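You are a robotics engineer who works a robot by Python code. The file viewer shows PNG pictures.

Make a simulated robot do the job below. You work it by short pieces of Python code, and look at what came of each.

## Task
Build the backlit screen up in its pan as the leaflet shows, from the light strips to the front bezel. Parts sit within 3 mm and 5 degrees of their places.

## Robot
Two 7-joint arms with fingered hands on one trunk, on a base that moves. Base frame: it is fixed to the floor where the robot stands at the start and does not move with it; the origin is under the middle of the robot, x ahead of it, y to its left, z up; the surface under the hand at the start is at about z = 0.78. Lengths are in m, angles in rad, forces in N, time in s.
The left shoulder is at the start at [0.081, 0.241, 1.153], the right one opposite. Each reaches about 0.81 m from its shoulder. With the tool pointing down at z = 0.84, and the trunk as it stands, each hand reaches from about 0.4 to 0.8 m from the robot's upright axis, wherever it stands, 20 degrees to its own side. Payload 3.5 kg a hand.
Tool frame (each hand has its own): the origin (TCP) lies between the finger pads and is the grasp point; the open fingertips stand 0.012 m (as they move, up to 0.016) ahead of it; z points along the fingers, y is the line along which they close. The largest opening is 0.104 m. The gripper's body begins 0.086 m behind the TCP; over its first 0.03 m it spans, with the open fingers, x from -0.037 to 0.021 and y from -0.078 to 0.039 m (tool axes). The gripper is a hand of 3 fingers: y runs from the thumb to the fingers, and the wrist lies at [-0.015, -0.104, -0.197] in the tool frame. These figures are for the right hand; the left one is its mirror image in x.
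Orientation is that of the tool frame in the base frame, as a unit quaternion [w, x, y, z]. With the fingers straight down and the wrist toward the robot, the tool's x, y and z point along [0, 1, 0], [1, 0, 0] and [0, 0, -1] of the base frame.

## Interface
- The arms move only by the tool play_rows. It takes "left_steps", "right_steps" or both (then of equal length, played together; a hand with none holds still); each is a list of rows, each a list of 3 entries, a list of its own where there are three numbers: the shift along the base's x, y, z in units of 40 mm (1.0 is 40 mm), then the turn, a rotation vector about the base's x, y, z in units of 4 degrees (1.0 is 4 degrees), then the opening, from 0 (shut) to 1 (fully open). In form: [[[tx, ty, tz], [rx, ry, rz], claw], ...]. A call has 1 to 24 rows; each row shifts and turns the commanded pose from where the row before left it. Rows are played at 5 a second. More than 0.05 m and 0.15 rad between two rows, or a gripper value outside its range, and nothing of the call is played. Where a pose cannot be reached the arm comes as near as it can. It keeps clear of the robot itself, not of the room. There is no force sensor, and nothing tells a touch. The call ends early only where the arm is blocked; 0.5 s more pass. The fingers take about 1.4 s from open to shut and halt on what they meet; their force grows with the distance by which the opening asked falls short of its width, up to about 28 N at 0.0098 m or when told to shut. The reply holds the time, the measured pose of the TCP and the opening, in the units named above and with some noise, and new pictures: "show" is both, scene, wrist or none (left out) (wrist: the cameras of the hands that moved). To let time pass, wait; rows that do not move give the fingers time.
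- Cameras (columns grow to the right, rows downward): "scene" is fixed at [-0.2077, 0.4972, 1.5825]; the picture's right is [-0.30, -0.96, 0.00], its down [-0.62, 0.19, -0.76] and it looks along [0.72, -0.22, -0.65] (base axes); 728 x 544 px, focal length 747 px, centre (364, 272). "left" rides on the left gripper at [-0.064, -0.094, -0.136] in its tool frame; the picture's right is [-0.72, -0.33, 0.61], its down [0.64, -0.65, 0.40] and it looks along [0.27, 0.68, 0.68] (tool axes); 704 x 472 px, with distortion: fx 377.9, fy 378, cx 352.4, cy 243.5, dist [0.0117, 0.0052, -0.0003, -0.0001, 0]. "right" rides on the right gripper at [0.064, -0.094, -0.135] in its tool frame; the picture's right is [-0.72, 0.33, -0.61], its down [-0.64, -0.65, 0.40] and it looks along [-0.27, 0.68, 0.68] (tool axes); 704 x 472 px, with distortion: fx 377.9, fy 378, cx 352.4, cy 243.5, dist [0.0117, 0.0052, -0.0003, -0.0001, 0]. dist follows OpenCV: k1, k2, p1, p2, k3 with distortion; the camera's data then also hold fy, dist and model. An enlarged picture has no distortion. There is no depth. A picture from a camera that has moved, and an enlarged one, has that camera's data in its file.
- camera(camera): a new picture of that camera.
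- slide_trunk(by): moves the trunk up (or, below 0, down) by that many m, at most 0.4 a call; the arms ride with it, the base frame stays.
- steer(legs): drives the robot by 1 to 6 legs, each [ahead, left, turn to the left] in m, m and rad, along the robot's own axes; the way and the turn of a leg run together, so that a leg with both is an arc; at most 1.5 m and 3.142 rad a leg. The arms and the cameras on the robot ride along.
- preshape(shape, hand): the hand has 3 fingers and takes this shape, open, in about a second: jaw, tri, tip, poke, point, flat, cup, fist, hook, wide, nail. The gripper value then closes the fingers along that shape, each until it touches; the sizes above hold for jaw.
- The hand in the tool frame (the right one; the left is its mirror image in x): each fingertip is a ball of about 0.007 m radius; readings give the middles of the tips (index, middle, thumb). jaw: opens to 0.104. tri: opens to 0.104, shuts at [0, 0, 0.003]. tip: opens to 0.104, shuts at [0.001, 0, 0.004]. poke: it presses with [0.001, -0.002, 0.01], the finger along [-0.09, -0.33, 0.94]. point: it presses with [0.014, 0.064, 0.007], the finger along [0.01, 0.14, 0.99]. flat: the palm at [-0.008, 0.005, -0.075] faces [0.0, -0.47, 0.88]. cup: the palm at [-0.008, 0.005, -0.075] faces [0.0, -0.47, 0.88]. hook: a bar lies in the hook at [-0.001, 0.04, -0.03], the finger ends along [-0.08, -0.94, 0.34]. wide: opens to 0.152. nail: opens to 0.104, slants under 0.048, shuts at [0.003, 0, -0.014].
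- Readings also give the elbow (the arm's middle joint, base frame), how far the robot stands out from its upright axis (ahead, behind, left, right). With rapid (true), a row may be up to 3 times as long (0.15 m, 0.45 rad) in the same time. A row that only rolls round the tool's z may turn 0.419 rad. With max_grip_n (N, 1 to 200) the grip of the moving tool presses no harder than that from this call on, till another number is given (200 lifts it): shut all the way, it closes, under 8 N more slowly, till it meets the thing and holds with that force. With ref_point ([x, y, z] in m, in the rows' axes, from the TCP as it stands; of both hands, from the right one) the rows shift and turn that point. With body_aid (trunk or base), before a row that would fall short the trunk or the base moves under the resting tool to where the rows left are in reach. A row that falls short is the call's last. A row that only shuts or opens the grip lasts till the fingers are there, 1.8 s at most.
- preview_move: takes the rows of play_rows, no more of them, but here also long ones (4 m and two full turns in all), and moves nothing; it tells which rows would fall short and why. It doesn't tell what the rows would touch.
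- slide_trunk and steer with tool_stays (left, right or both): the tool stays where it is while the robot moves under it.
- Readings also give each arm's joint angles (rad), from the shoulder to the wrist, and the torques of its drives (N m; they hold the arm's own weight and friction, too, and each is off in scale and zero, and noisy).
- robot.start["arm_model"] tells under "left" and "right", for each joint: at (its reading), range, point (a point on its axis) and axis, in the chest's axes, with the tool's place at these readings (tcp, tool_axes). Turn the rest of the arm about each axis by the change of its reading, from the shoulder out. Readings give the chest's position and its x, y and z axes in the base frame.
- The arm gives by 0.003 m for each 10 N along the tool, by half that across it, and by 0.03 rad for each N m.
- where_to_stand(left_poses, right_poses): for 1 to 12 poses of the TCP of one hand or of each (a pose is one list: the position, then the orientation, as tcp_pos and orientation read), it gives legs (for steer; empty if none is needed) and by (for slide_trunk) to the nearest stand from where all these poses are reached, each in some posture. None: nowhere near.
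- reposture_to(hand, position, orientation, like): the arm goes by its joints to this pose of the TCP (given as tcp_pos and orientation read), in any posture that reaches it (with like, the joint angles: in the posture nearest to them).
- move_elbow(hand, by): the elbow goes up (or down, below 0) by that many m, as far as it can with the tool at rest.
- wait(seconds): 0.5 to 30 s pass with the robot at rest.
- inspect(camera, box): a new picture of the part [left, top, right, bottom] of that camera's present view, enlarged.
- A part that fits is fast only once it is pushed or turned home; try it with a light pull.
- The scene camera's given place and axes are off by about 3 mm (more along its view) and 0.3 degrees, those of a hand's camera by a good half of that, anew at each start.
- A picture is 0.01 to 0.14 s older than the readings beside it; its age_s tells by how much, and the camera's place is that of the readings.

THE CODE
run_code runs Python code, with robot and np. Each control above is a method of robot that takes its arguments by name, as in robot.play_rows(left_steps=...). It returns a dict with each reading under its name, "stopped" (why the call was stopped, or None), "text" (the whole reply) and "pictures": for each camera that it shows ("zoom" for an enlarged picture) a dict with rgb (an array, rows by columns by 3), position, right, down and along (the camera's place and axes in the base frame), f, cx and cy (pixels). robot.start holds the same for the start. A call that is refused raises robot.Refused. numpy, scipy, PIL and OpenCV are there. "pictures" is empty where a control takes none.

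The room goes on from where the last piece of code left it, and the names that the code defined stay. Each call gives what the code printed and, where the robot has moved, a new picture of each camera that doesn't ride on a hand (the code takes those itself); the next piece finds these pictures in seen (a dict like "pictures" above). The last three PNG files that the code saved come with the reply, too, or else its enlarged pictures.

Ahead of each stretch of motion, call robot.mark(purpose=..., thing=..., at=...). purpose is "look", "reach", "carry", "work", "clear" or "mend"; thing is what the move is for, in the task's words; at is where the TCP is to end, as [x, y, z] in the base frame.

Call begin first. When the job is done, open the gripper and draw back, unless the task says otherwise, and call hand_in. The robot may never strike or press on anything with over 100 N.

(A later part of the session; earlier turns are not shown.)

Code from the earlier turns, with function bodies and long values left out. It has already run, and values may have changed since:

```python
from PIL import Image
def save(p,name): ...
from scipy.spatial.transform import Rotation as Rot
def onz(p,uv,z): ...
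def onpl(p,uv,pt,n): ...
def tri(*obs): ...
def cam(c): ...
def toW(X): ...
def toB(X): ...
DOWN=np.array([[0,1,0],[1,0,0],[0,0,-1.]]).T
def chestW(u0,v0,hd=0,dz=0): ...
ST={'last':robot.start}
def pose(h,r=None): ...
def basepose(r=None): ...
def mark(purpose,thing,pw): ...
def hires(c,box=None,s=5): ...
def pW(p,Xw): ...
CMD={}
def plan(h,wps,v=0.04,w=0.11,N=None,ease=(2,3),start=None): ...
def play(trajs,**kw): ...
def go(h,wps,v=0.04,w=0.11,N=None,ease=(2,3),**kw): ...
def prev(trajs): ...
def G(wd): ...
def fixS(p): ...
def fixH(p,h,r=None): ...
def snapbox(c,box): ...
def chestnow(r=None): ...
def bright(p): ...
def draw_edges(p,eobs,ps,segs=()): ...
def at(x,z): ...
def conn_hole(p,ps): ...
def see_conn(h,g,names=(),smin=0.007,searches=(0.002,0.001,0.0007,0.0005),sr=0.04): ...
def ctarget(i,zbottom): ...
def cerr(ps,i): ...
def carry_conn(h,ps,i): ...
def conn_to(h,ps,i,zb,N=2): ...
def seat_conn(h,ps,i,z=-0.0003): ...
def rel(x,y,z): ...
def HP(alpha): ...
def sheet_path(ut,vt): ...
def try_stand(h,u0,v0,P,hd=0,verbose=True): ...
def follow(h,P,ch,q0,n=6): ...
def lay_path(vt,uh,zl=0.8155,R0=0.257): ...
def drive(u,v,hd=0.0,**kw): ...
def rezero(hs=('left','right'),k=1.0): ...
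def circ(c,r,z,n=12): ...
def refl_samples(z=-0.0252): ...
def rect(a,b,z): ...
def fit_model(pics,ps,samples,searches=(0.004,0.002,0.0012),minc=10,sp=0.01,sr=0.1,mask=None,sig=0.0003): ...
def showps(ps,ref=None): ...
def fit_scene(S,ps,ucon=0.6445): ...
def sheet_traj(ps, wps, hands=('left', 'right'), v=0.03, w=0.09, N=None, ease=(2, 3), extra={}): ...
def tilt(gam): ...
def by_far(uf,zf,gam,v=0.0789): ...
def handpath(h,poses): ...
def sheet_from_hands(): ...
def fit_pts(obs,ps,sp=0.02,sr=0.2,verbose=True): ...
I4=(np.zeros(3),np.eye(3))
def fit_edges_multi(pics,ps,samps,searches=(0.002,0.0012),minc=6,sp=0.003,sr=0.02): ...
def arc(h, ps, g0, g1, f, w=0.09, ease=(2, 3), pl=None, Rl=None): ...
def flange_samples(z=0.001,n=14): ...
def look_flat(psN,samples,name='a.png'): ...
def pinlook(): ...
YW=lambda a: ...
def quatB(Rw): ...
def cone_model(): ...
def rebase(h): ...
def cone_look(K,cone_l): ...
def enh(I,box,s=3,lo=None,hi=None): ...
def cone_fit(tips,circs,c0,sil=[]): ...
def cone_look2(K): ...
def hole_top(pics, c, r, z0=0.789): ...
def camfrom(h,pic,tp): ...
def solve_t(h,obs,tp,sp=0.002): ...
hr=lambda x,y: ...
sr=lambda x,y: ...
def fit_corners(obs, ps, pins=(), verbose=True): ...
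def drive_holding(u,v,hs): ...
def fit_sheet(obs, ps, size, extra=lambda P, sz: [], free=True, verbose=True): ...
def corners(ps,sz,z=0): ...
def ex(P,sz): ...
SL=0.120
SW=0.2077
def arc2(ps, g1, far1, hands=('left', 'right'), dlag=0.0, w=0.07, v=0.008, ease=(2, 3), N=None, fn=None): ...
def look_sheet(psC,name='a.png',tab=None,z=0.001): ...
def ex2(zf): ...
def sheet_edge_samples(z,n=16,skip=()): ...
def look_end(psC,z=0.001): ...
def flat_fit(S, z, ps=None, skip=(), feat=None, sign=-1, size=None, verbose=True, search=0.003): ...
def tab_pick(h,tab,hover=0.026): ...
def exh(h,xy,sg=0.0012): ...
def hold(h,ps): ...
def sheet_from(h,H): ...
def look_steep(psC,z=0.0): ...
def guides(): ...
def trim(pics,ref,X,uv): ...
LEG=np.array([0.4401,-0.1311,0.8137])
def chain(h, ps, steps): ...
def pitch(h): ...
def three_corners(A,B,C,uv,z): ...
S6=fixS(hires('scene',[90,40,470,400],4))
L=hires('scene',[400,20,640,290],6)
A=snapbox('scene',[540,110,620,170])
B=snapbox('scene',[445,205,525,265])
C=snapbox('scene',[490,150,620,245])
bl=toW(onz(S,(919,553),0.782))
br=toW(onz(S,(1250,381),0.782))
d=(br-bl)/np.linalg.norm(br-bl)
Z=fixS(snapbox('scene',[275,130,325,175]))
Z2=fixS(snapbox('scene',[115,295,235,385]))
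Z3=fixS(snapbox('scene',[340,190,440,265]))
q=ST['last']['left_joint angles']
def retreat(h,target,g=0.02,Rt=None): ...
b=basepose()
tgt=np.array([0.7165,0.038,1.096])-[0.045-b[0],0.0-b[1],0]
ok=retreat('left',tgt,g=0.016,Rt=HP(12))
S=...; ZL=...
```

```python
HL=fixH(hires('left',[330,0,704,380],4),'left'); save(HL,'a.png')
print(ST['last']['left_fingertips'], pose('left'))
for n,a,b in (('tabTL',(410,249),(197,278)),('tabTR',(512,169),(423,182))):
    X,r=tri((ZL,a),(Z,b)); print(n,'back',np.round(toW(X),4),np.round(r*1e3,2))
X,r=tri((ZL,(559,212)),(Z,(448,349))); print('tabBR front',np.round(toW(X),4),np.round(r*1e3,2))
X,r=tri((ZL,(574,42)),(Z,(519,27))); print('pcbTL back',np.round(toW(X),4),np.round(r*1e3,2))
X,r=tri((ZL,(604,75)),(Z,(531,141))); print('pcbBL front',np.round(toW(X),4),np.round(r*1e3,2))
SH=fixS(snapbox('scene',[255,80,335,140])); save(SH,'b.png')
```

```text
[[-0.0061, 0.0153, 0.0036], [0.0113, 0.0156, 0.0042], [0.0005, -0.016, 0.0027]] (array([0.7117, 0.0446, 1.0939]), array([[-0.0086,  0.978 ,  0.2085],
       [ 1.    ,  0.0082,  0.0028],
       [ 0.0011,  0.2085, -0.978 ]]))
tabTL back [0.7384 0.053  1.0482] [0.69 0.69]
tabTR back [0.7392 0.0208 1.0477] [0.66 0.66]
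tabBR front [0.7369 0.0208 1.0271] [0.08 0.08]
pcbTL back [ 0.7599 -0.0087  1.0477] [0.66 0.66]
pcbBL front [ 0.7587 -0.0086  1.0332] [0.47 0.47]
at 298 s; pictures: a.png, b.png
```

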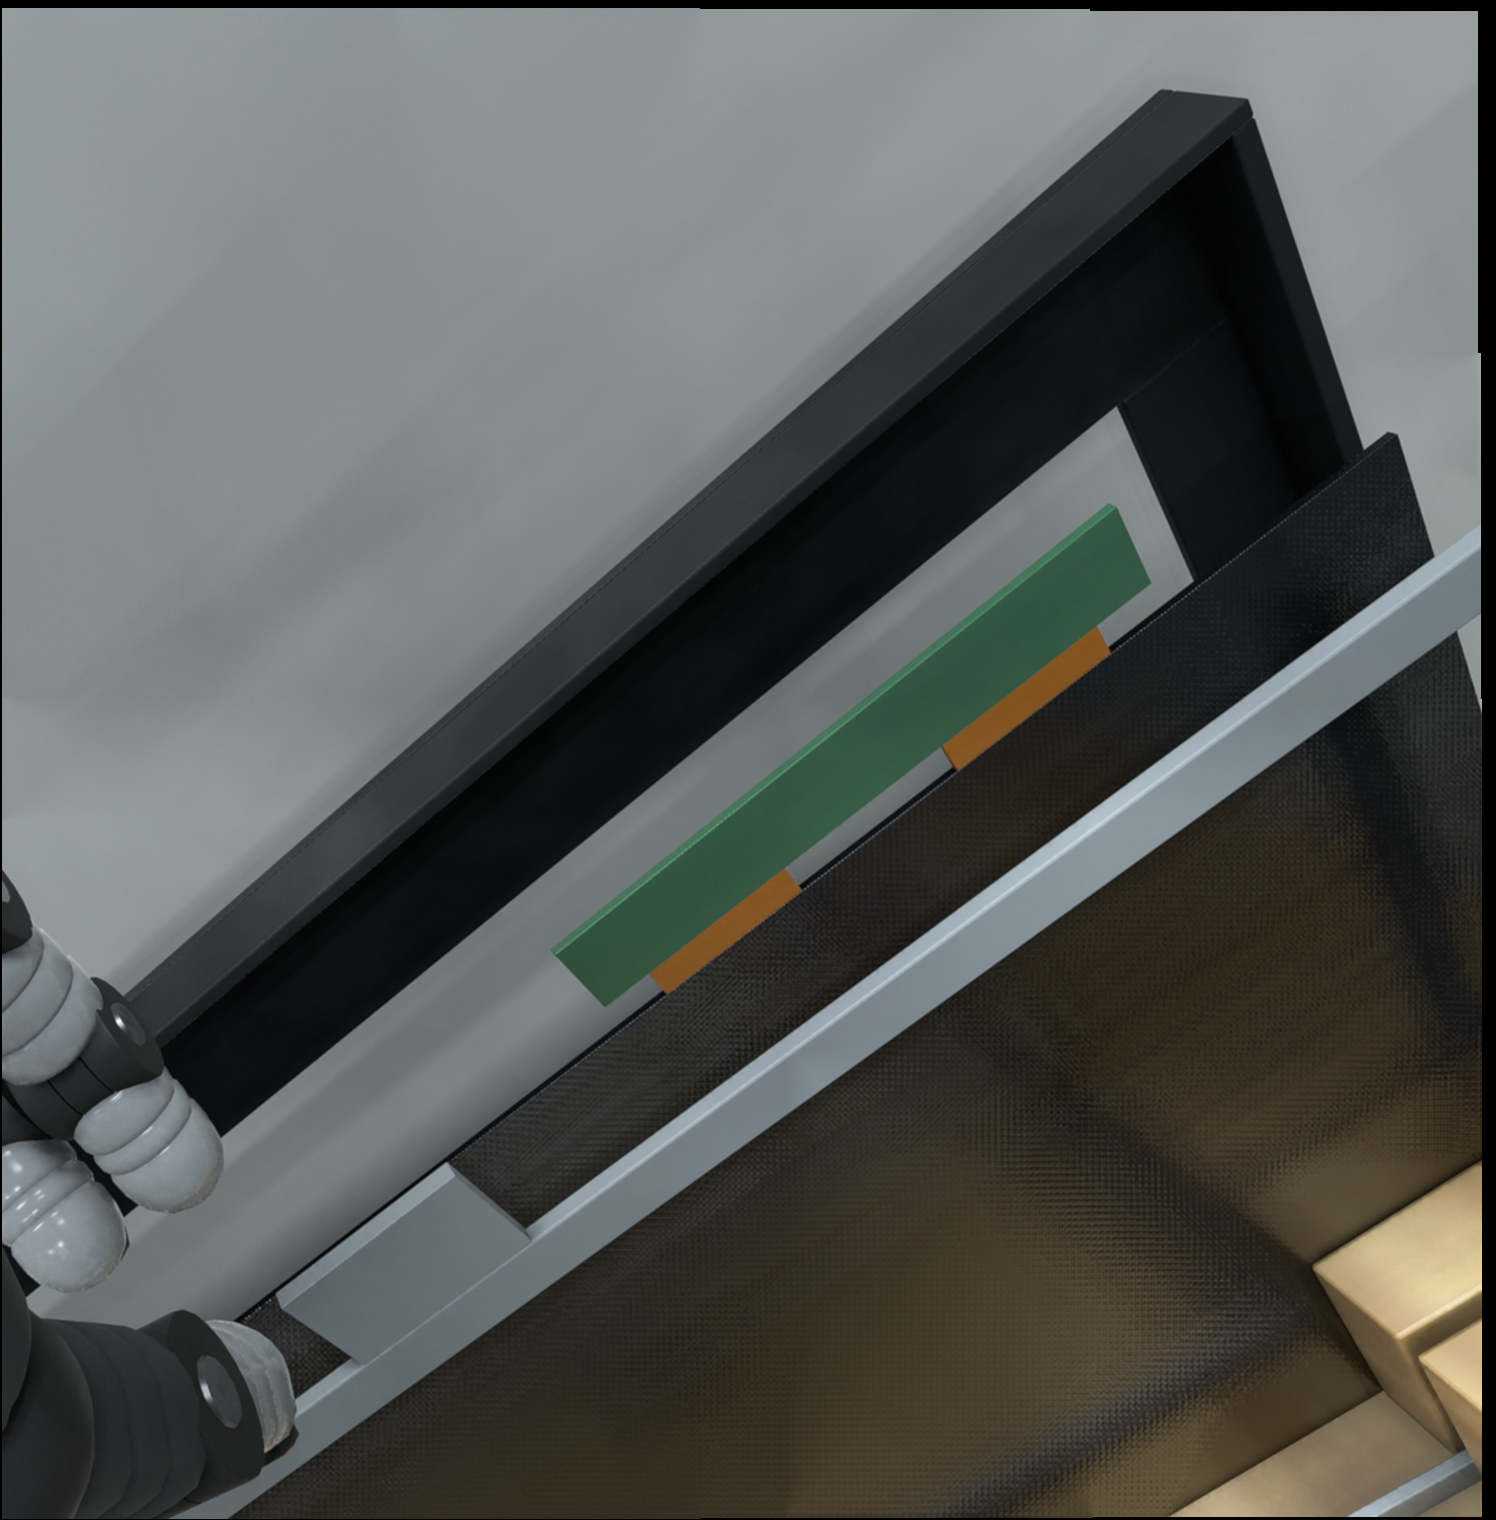

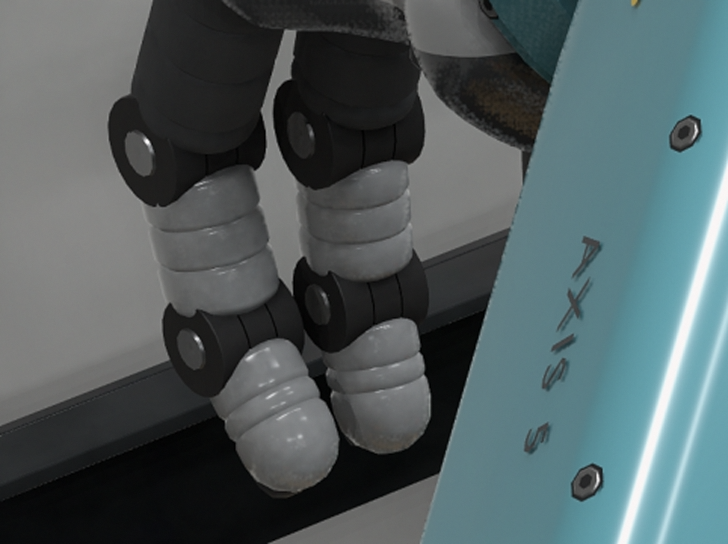

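```python
for n,a,b in (('bez front top R',(1249,100),(1136,187)),('bez back top R',(1163,90),(1112,173)),('panel TR front',(1397,436),(1154,314)),('pcb TR front',(1117,508),(1089,291))):
    X,r=tri((HL,a),(S6,b)); print(n,np.round(toW(X),4),np.round(r*1e3,2))
tab=np.array([0.7368,0.0355,1.0445])
mark('reach','middle frame',tab)
go('left',[(tab+[-0.002,0,0.024],HP(12),G(0.014),0.012),(tab,HP(12),G(0.011))],v=0.02,ease=(2,3))
A=fixH(snapbox('left',[270,200,460,380]),'left'); B=fixS(snapbox('scene',[255,100,335,160]))
save(A,'a.png'); save(B,'b.png')
```

```text
bez front top R [ 0.7889 -0.1479  1.0615] [0.41 0.41]
bez back top R [ 0.8017 -0.1467  1.0629] [0.28 0.28]
panel TR front [ 0.7605 -0.1332  1.0248] [0.71 0.71]
pcb TR front [ 0.7593 -0.0995  1.047 ] [0.37 0.37]
left t=300.0 pos [0.7354 0.0351 1.0467] err mm [-1.4 -0.4  2.2] deg [ 0.03 -0.1  -0.09] w 0.0096 q [ 1.5   0.03 -0.86  1.18  0.37 -1.48  0.76]
at 300 s; pictures: scene, a.png, b.png
```

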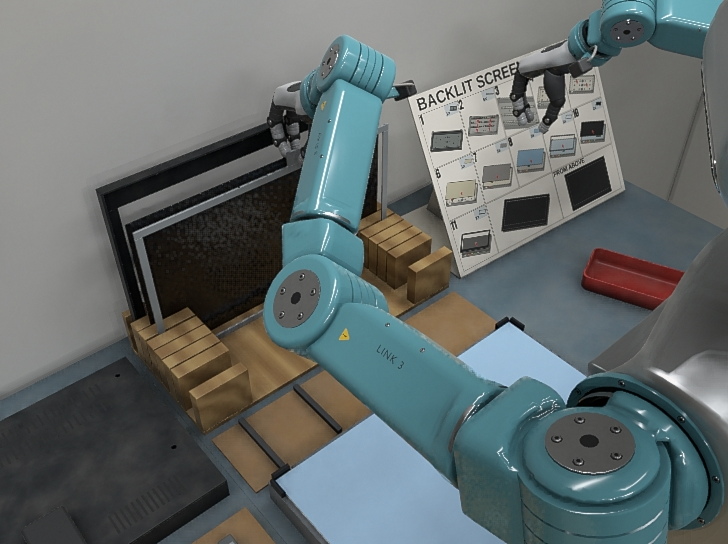

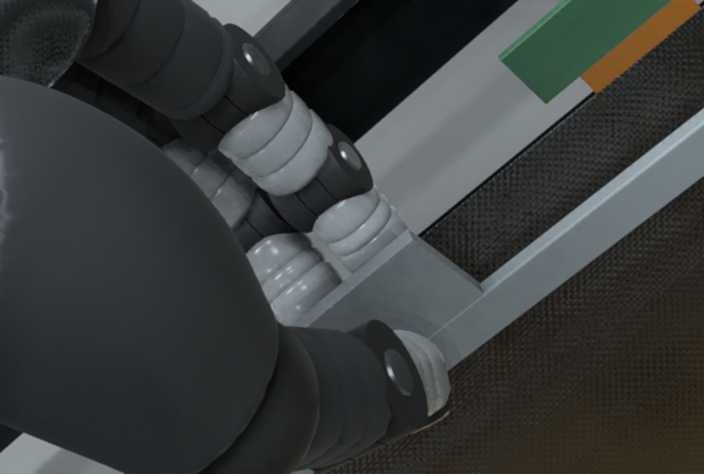

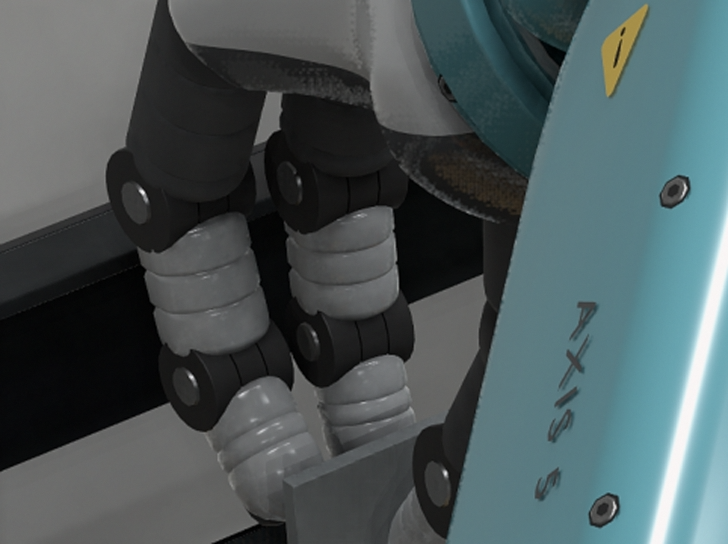

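```python
for n,a,b in (('tabTR back',(408,230),(423,182)),('tabBR front',(484,292),(448,349))):
    X,r=tri((A,a),(Z,b)); print(n,np.round(toW(X),4),np.round(r*1e3,2))
for n,a,b in (('pcbTL back',(499,56),(519,27)),('pcbBL front',(545,104),(531,141))):
    X,r=tri((A,a),(Z,b)); print(n,np.round(toW(X),4),np.round(r*1e3,2))
play({'left':[(CMD['left'][0]+[0.0005,0,0],CMD['left'][1],0.0)]},max_grip_n=200); print(ST['last']['left_fingertips'])
A2=fixH(snapbox('left',[270,200,460,380]),'left'); B2=fixS(snapbox('scene',[255,100,335,160]))
save(A2,'a.png'); save(B2,'b.png')
```

```text
tabTR back [0.7398 0.021  1.0483] [0.22 0.22]
tabBR front [0.7373 0.0208 1.0273] [0.29 0.29]
pcbTL back [ 0.761  -0.0089  1.0481] [0.3 0.3]
pcbBL front [ 0.7595 -0.0087  1.0335] [0.27 0.27]
left t=300.9 pos [0.7355 0.0358 1.0463] err mm [-1.8  0.3  1.8] deg [ 0.06  0.06 -0.08] w 0.0003 q [ 1.5   0.04 -0.86  1.18  0.38 -1.48  0.76]
[[-0.0033, 0.0059, 0.0036], [0.0106, 0.0077, 0.0034], [0.0011, -0.0064, 0.0016]]
at 301 s; pictures: scene, a.png, b.png
```

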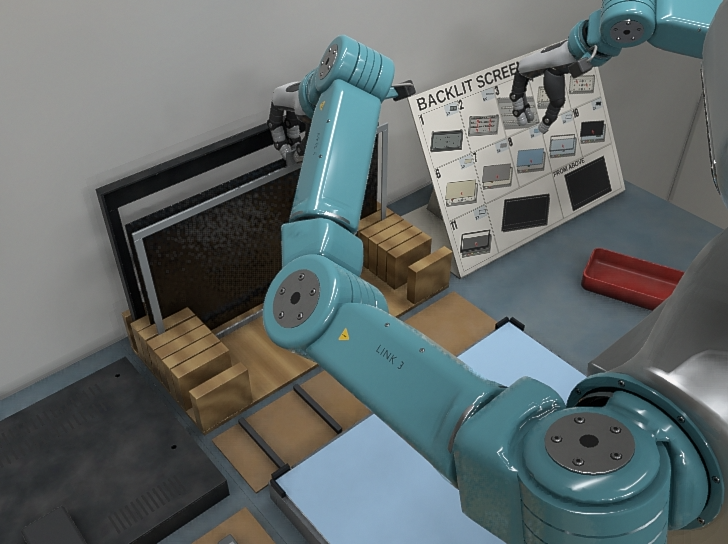

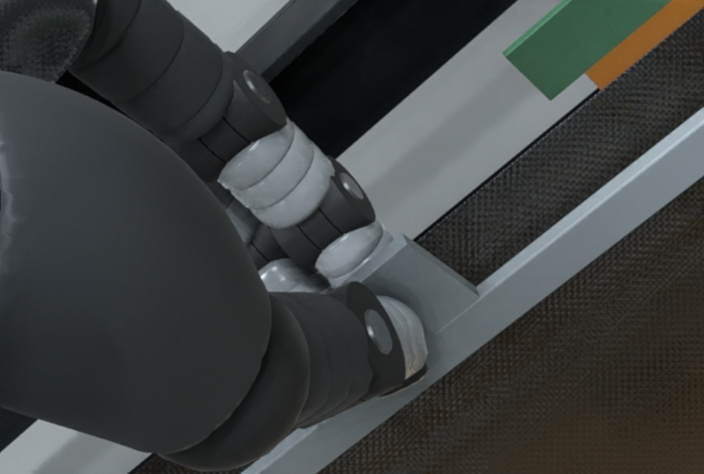

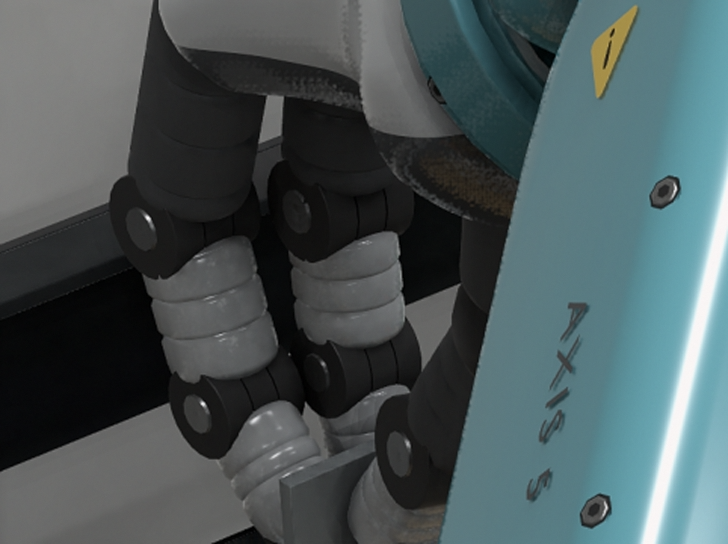

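```python
p=CMD['left'][0].copy()
mark('carry','middle frame',[0.206,0.036,0.825])
go('left',[(p+[0.0005,0,0.05],HP(3),0.0,0.0),(p+[0.0005,0,0.087],HP(1.5),0.0)],v=0.02,ease=(2,3))
print(ST['last']['left_fingertips'])
S6b=fixS(hires('scene',[90,40,470,400],4)); 
psF0=(np.array([0.7365,0.0784,1.0275+0.087-SL]),tilt(0))
Image.fromarray(draw_edges(S6b,[],psF0,rect(SL,SW,0))).save('a.png')
PL=fixH(cam('left'),'left'); PR=fixH(hires('right',[0,0,320,260],3),'right'); save(PL,'b.png'); Image.fromarray(draw_edges(PR,[],psF0,rect(SL,SW,0))).save('c.png')
```

```text
left t=302.8 pos [0.7352 0.0351 1.1339] err mm [-2.6 -0.4  2.4] deg [-0.   -0.15 -0.22] w 0.0003 q [ 1.91 -0.1  -0.99  0.63  0.78 -1.48  0.6 ]
[[-0.0064, 0.0056, 0.0047], [0.0089, 0.0051, 0.004], [-0.0003, -0.0065, 0.0017]]
at 303 s; pictures: scene, a.png, b.png, c.png
```

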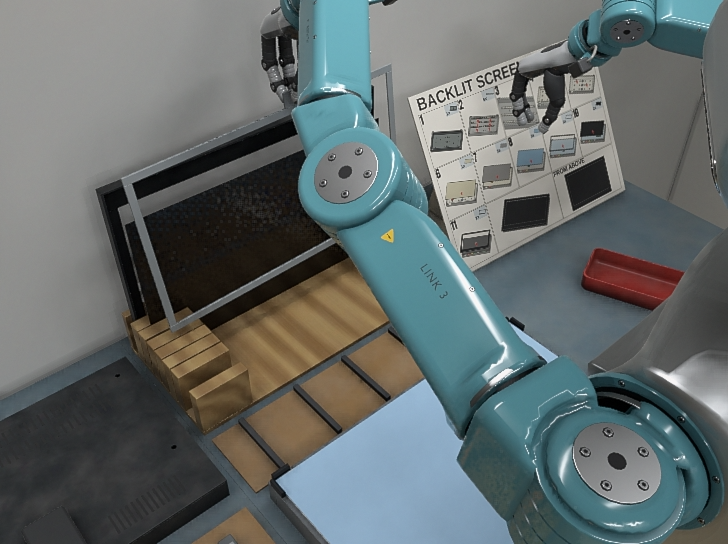

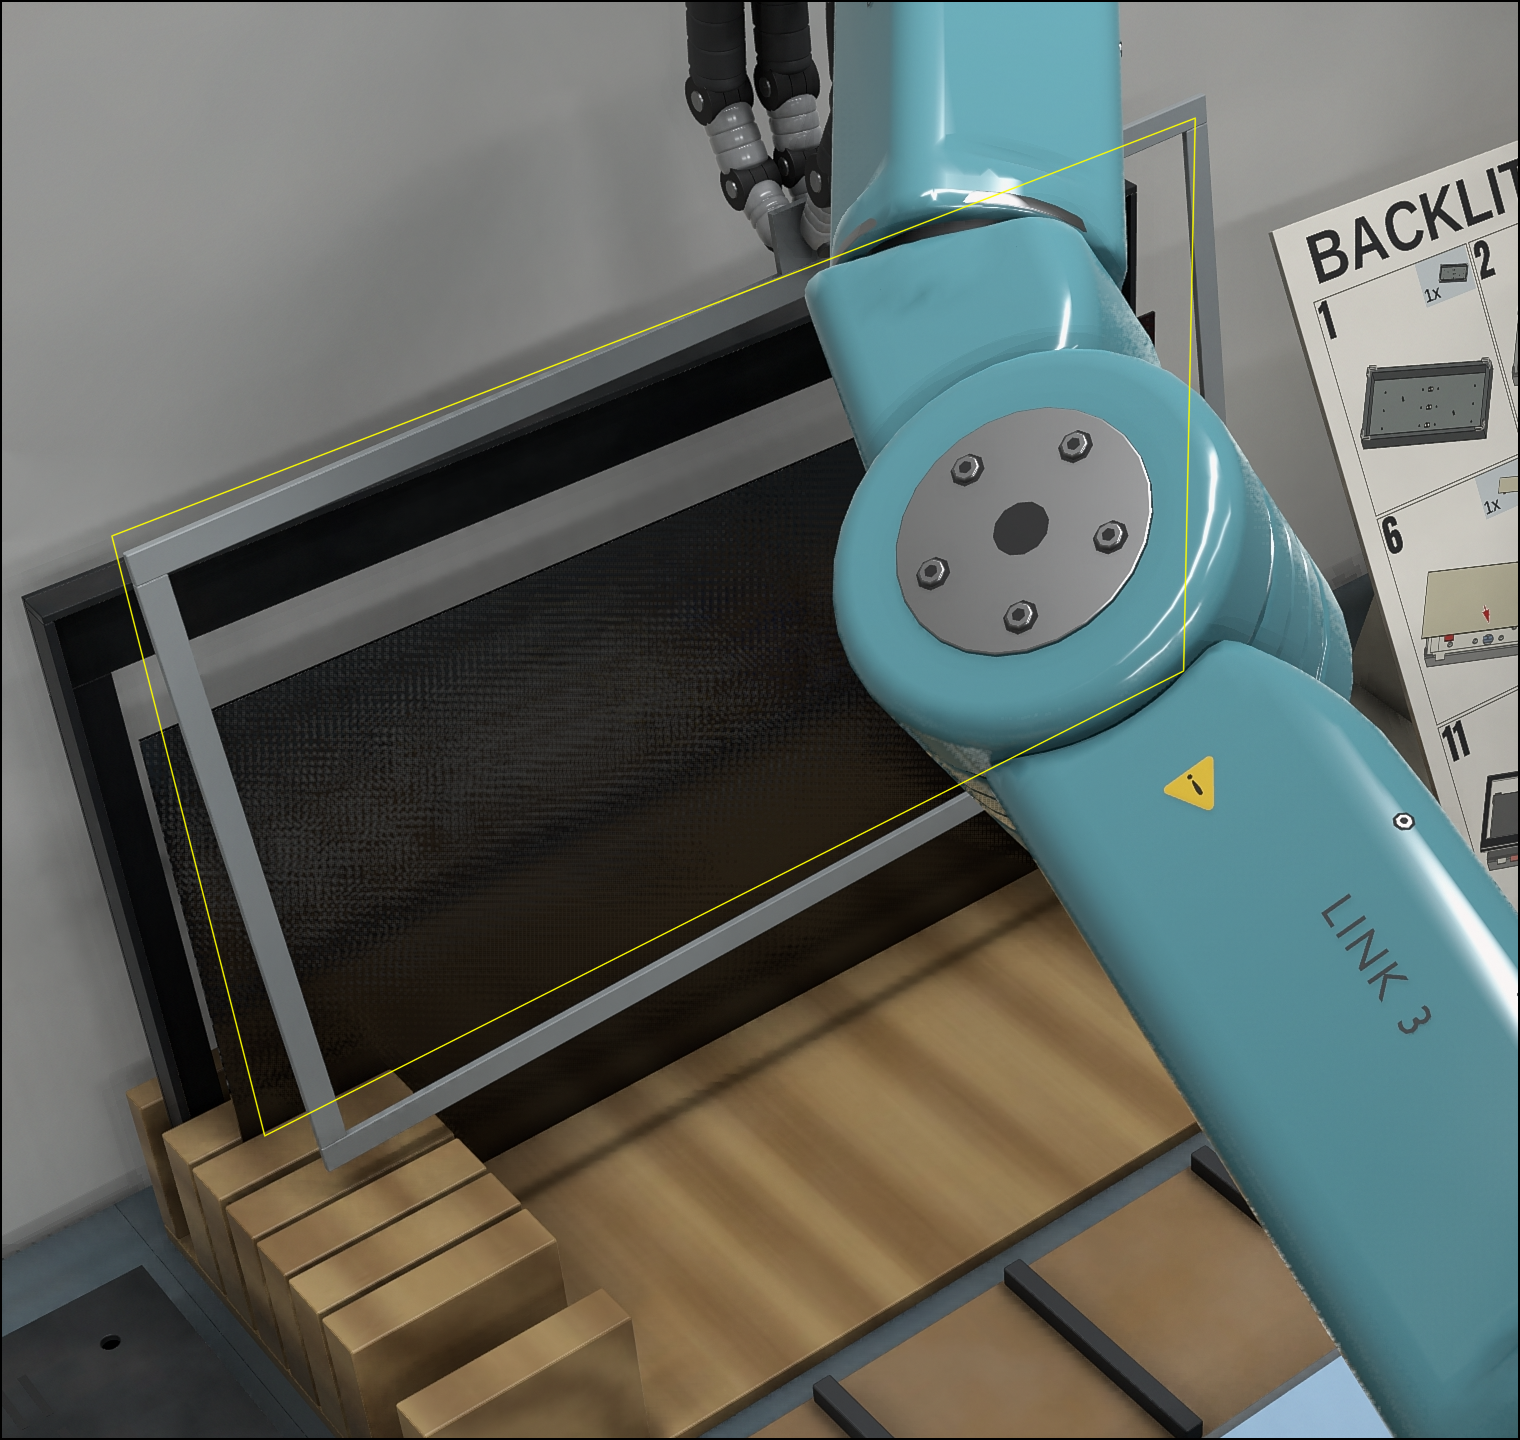

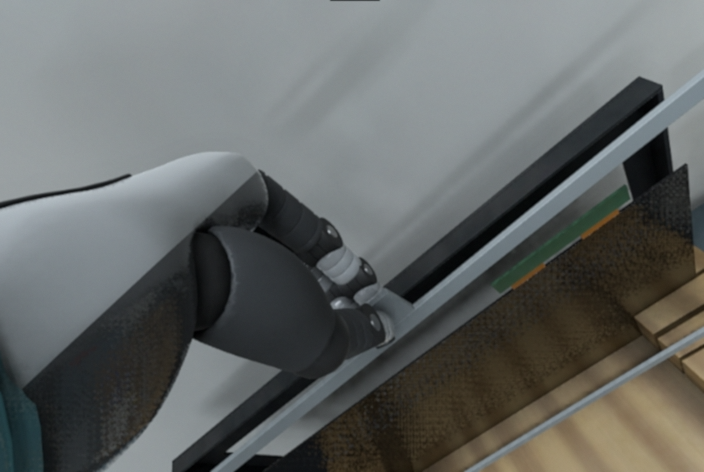

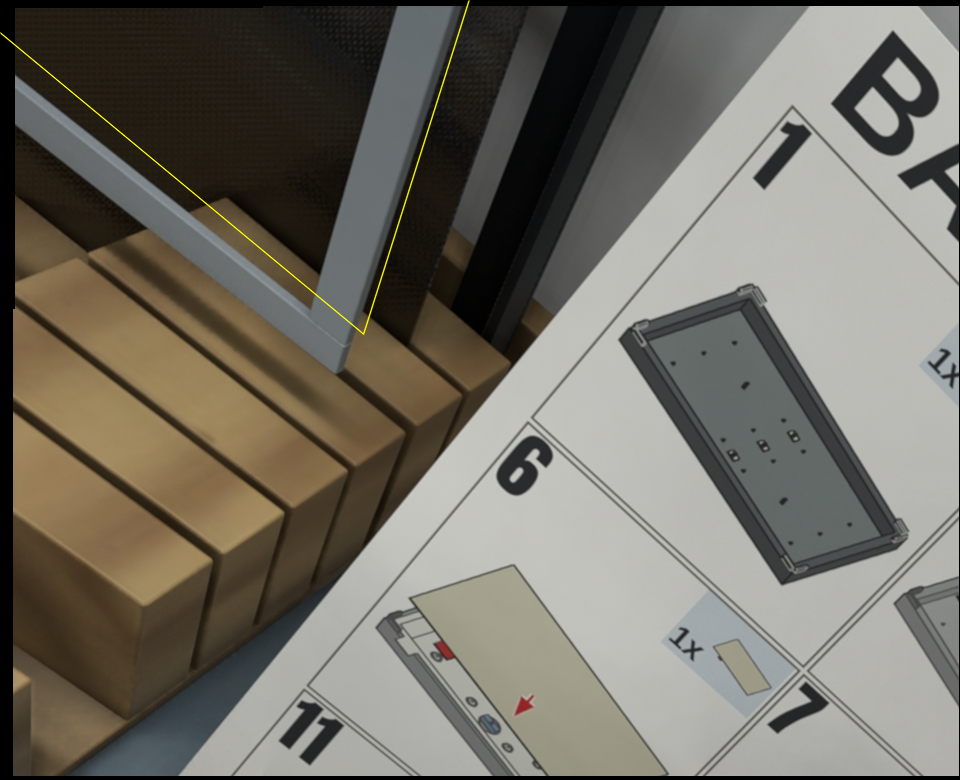

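```python
Image.fromarray(np.hstack([enh(S6b['rgb'],(100,530,180,610),6),enh(S6b['rgb'],(1160,70,1240,150),6),enh(S6b['rgb'],(295,1110,375,1190),6)])).save('a.png')
obs=[(S6b,(-1,1,-0.0015),(129.5,560)),(S6b,(-1,-1,-0.0015),(1206,99)),(S6b,(1,1,-0.0015),(334,1171)),(PR,(1,-1,-0.0015),(340,374))]
def exF(P,sz):
    t,R=P; l=R.T@(pose('left')[0]-t); return [(l[2]+0.0)/0.0015,(l[0]+0.139)/0.002]
psF,szF=fit_sheet(obs,psF0,(SL,SW),extra=exF); corners(psF,szF)
print('TCP in sheet',psF[1].T@(pose('left')[0]-psF[0]))
print('rel rot',np.degrees(Rot.from_matrix(psF[1]@tilt(0).T).as_rotvec()))
```

```text
res sigma [ 1.7  1.1 -1.  -1.4 -1.6 -0.6 -0.7  1.4 -0.3  1.2] size [0.1191 0.2077]
   farL [0.7124 0.2752 0.8702]
   farR [ 0.7141 -0.1399  0.8854]
   nearL [0.7331 0.284  1.1072]
   nearR [ 0.7348 -0.1311  1.1224]
   tilt YXZ [94.99 -0.06 -2.11]
TCP in sheet [-0.1366 -0.042  -0.0004]
rel rot [-2.1055  4.9888  0.1498]
at 303 s; pictures: a.png
```

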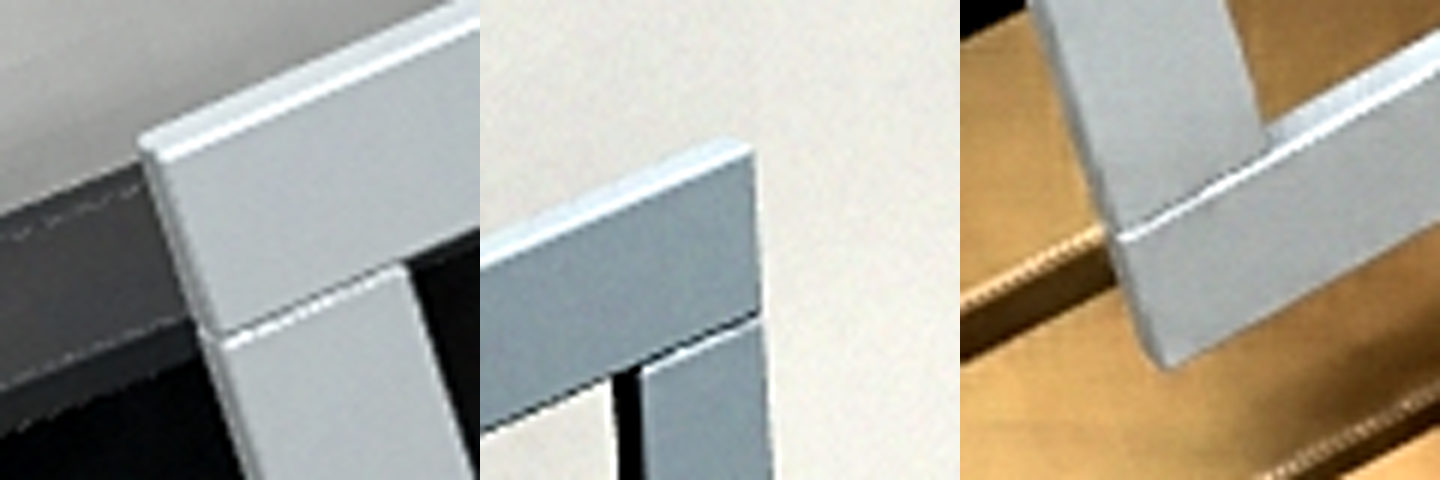

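```python
HANDS=('left',)
HF=hold('left',psF)
drive_holding(-0.30,0.0,('left',))
ps=sheet_from('left',HF); corners(ps,(SL,SW))
T,psC=sheet_traj(ps,[by_far(0.476,0.850,35)],hands=('left',))
o=prev(T); print(len(T['left']))
if 'every row' in o['text']:
    play(T); print(pitch('left'),ST['last']['left_fingertips'])
    def around(c,X,w=80,h=60,pic=None):
        pic=pic or (fixS(cam(c)) if c=='scene' else fixH(cam(c),c)); uv=pW(pic,X); H_,W_=pic['rgb'].shape[:2]
        x=int(np.clip(uv[0]-w/2,0,W_-w)); y=int(np.clip(uv[1]-h/2,0,H_-h)); z=snapbox(c,[x,y,x+w,y+h]); return fixS(z) if c=='scene' else fixH(z,c)
    S=fixS(hires('scene',[230,200,700,544],3)); Image.fromarray(draw_edges(S,[],psC,rect(SL,SW,0))).save('a.png')
    ZR=fixH(hires('right',[0,0,320,300],3),'right'); Image.fromarray(draw_edges(dict(ZR,rgb=draw_edges(ZR,[],I4,guides())),[],psC,rect(SL,SW,0))).save('b.png')
    A=around('scene',[0.46,0.285,0.835]); B=around('right',[0.46,-0.129,0.828],70,60)
    Image.fromarray(np.hstack([draw_edges(dict(X,rgb=draw_edges(X,[],I4,guides())),[],psC,rect(SL,SW,0))[:470] for X in (A,B)])).save('c.png')
```

```text
base [-0.2961  0.0006 -0.0015] t 305.5
left [0.4013 0.0297 1.1334] meas-cmd mm [-1.1  1.8  1.9] [-0.1  -0.21  0.09]
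right [ 0.2721 -0.3198  1.0201] meas-cmd mm [ 1.7  0.3 -0.5] [ 0.06 -0.1   0.24]
common shift mm [1.5 2.2 0. ]
   farL [0.3798 0.2695 0.8692]
   farR [ 0.3786 -0.1456  0.8844]
   nearL [0.4007 0.2782 1.1082]
   nearR [ 0.3995 -0.1369  1.1234]
   tilt YXZ [94.99  0.34 -2.07]
every row is in reach
left fingertips at the last pose, as now bent (base frame): [[0.298, 0.161, 1.063], [0.292, 0.174, 1.063], [0.286, 0.162, 1.056]]
11
left t=308.8 pos [0.3294 0.036  1.062 ] err mm [-2.5 -1.3  2.2] deg [ 0.04  0.06 -0.07] w 0.0003 q [ 1.51  0.35 -1.35  1.89  0.04 -1.57  1.33]
41.49472752290185 [[-0.0068, 0.0057, 0.0041], [0.0101, 0.0069, 0.0039], [-0.0005, -0.0056, 0.0019]]
at 309 s; pictures: scene, a.png, b.png, c.png
```

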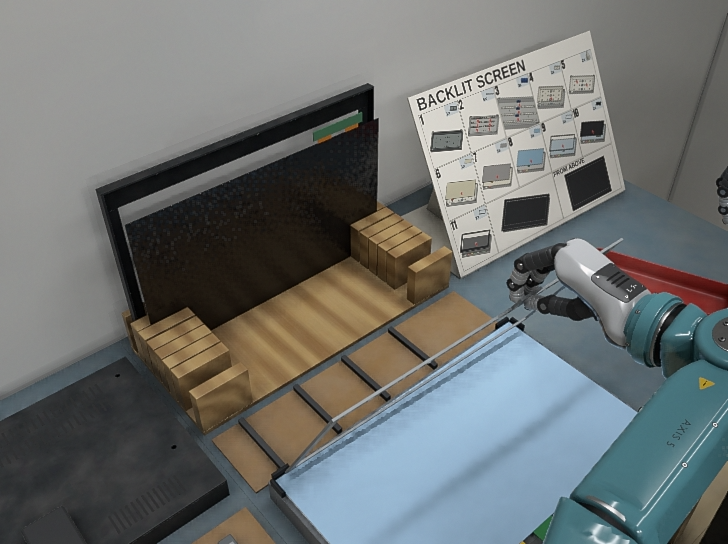

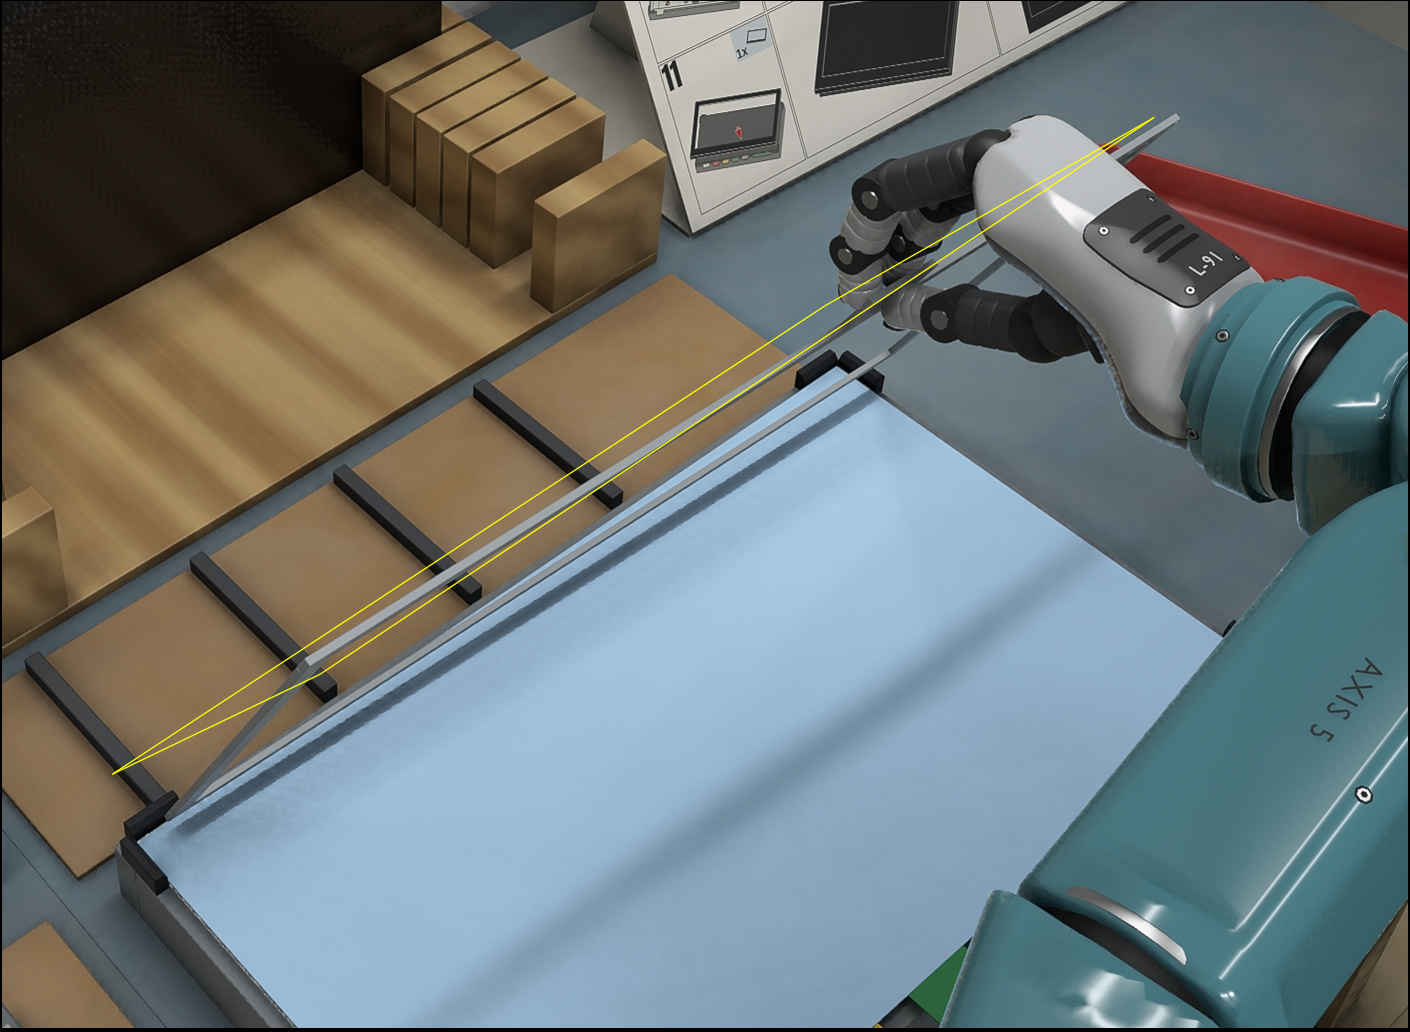

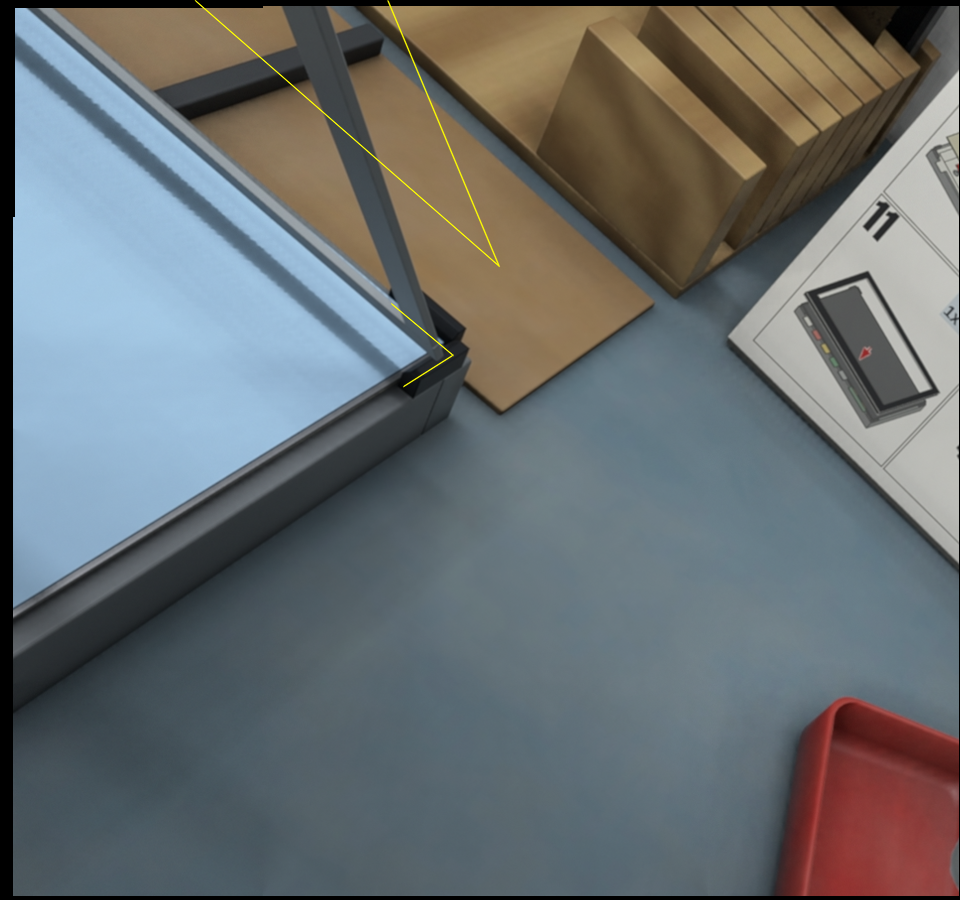

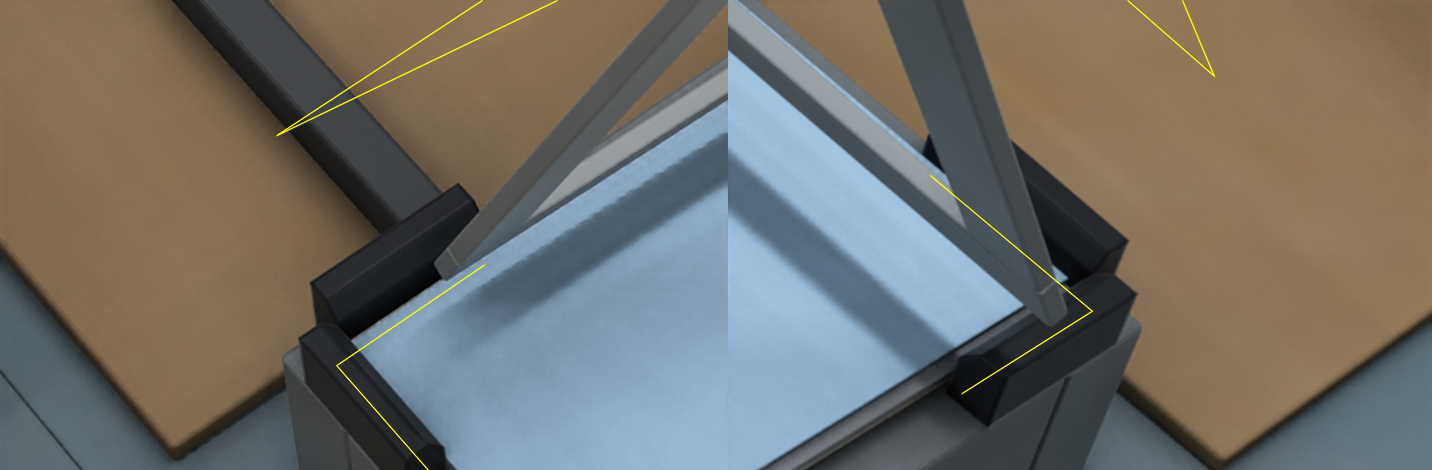

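```python
N1=around('scene',[0.335,0.28,1.04],40,30); N2=around('scene',[0.335,-0.135,1.055],40,30)
Image.fromarray(np.hstack([N1['rgb'],N2['rgb']])).save('a.png')
Image.fromarray(np.hstack([enh(A['rgb'],(380,200,520,340),5),enh(B['rgb'],(200,250,420,430),4)[:700]])).save('b.png') if False else None
I1=enh(A['rgb'],(380,200,520,340),5); I2=enh(B['rgb'],(200,250,420,425),4)
Image.fromarray(np.hstack([I1,I2])).save('b.png'); print(pW(B,LEG))
```

```text
[231.5617 395.4357]
at 309 s; pictures: a.png, b.png
```

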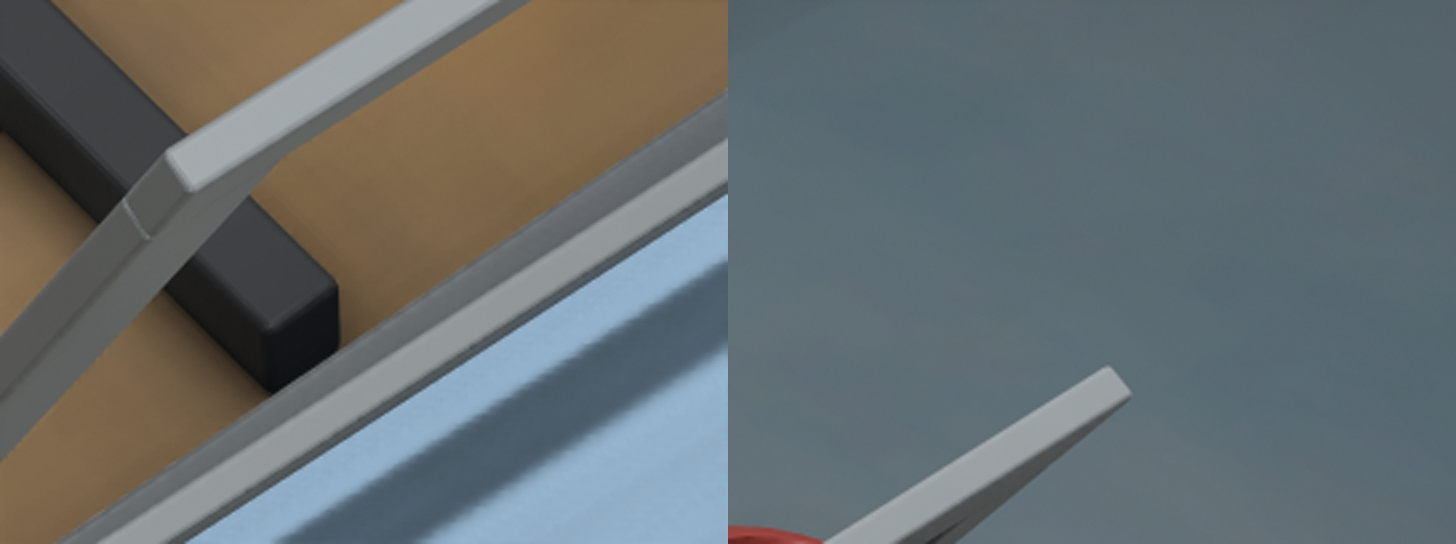

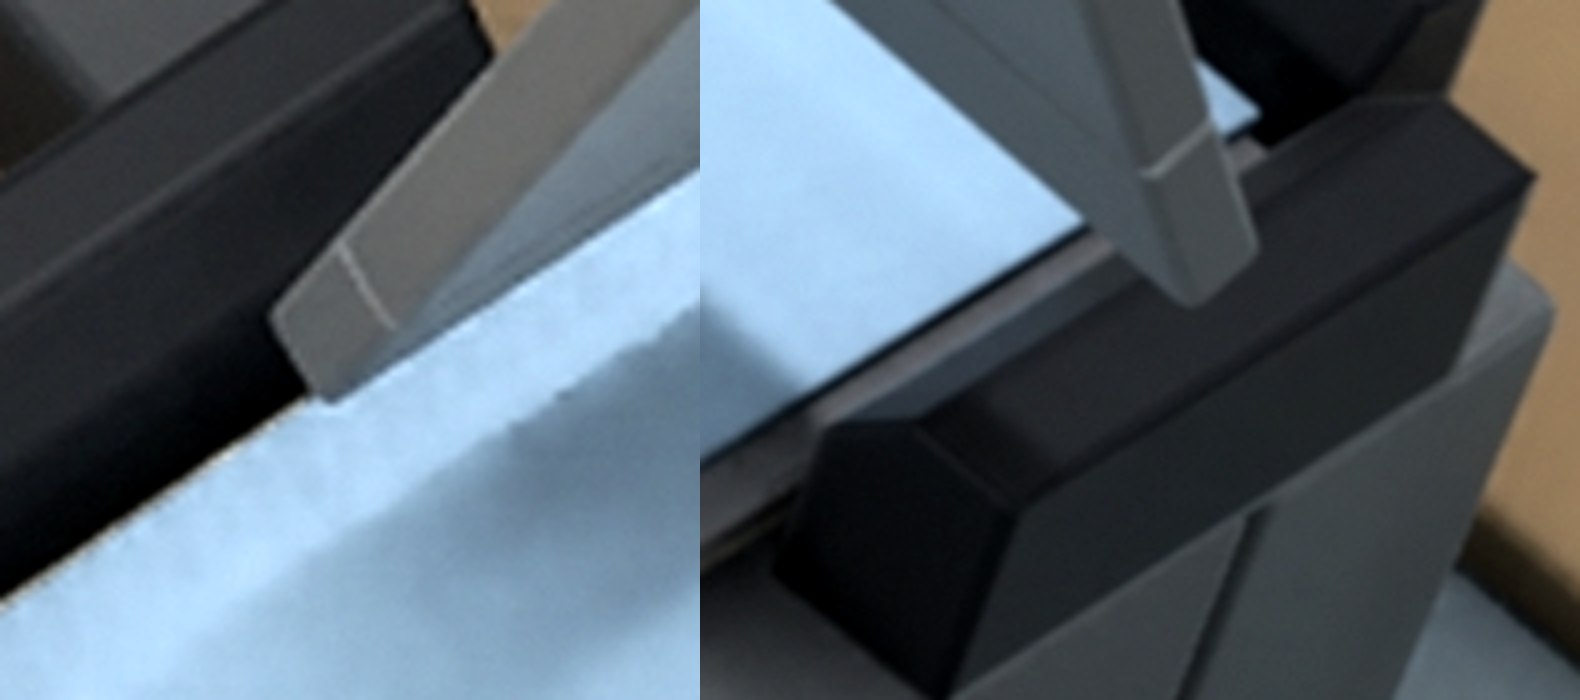

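```python
Bt,ZRt=trim([B,ZR],B,LEG,(218.3,393.3))
th=0.0015
obs=[(A,(1,1,th),(433.2,263.4)),(A,(1,1,-th),(445,281.6)),(Bt,(1,-1,th),(340.3,313.5)),(Bt,(1,-1,-th),(323.5,327.8)),(N1,(-1,1,th),(167,150)),(N1,(-1,1,-th),(190,194)),(N2,(-1,-1,th),(381,366)),(N2,(-1,-1,-th),(404,394))]
def exF(P,sz):
    t,R=P; l=R.T@(pose('left')[0]-t); return [(l[2]+0.0)/0.0012,(l[0]+0.137)/0.002]
psF,szF=fit_sheet(obs,psC,(SL,SW),extra=exF); corners(psF,szF,-th)
print('TCP in sheet',psF[1].T@(pose('left')[0]-psF[0]))
print('rel rot',np.degrees(Rot.from_matrix(psF[1]@tilt(27).T).as_rotvec()))
```

```text
trim mrad [-4.4 -0.7]
res sigma [-0.  -0.3  0.1  0.4  0.4 -0.4 -0.3  0.4 -0.6 -0.1  0.5  0.  -0.4 -0.5  0.4  0.6  0.4  0.4] size [0.1203 0.208 ]
   farL [0.4566 0.2756 0.8285]
   farR [ 0.4393 -0.1399  0.8375]
   nearL [0.3455 0.2848 1.0417]
   nearR [ 0.3281 -0.1307  1.0506]
   tilt YXZ [62.4   1.55 -2.2 ]
TCP in sheet [-0.1362 -0.0416  0.0004]
rel rot [-1.2426 -0.5724 -2.3823]
at 309 s; pictures: none, as the robot has not moved
```

```python
T,psC=arc2(psF,28.5,(0.4605,0.0795,0.8275),hands=('left',),w=0.03,v=0.006,ease=(1,2))
print(len(T['left'])); play(T)
def look4(psC,z=0.0,sz=None,rb=(70,60)):
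    sl,sw=sz or (SL,SW); P=lambda x,y: psC[0]+psC[1]@np.array([x*sl,y*sw,z])
    A=around('scene',P(1,1),60,45); B=around('right',P(1,-1),*rb); N1=around('scene',P(-1,1),60,45); N2=around('scene',P(-1,-1),60,45)
    dr=lambda X:draw_edges(dict(X,rgb=draw_edges(X,[],I4,guides())),[],psC,rect(sl,sw,z))
    pad=lambda I:np.pad(I,((0,544-I.shape[0]),(0,728-I.shape[1]),(0,0))) if I.shape[0]<=544 else I[:544]
    Image.fromarray(np.vstack([np.hstack([pad(dr(A)),pad(dr(B))]),np.hstack([pad(dr(N1)),pad(dr(N2))])])).save('a.png'); return A,B,N1,N2
A,B,N1,N2=look4(psC,-th); print(pW(B,LEG))
```

```text
5
left t=310.0 pos [0.3401 0.0396 1.0517] err mm [-1.1  0.2  1. ] deg [ 0.03  0.07 -0.26] w 0.0003 q [ 1.5   0.32 -1.37  1.83 -0.01 -1.57  1.34]
[246.0927 387.6991]
at 310 s; pictures: scene, a.png
```

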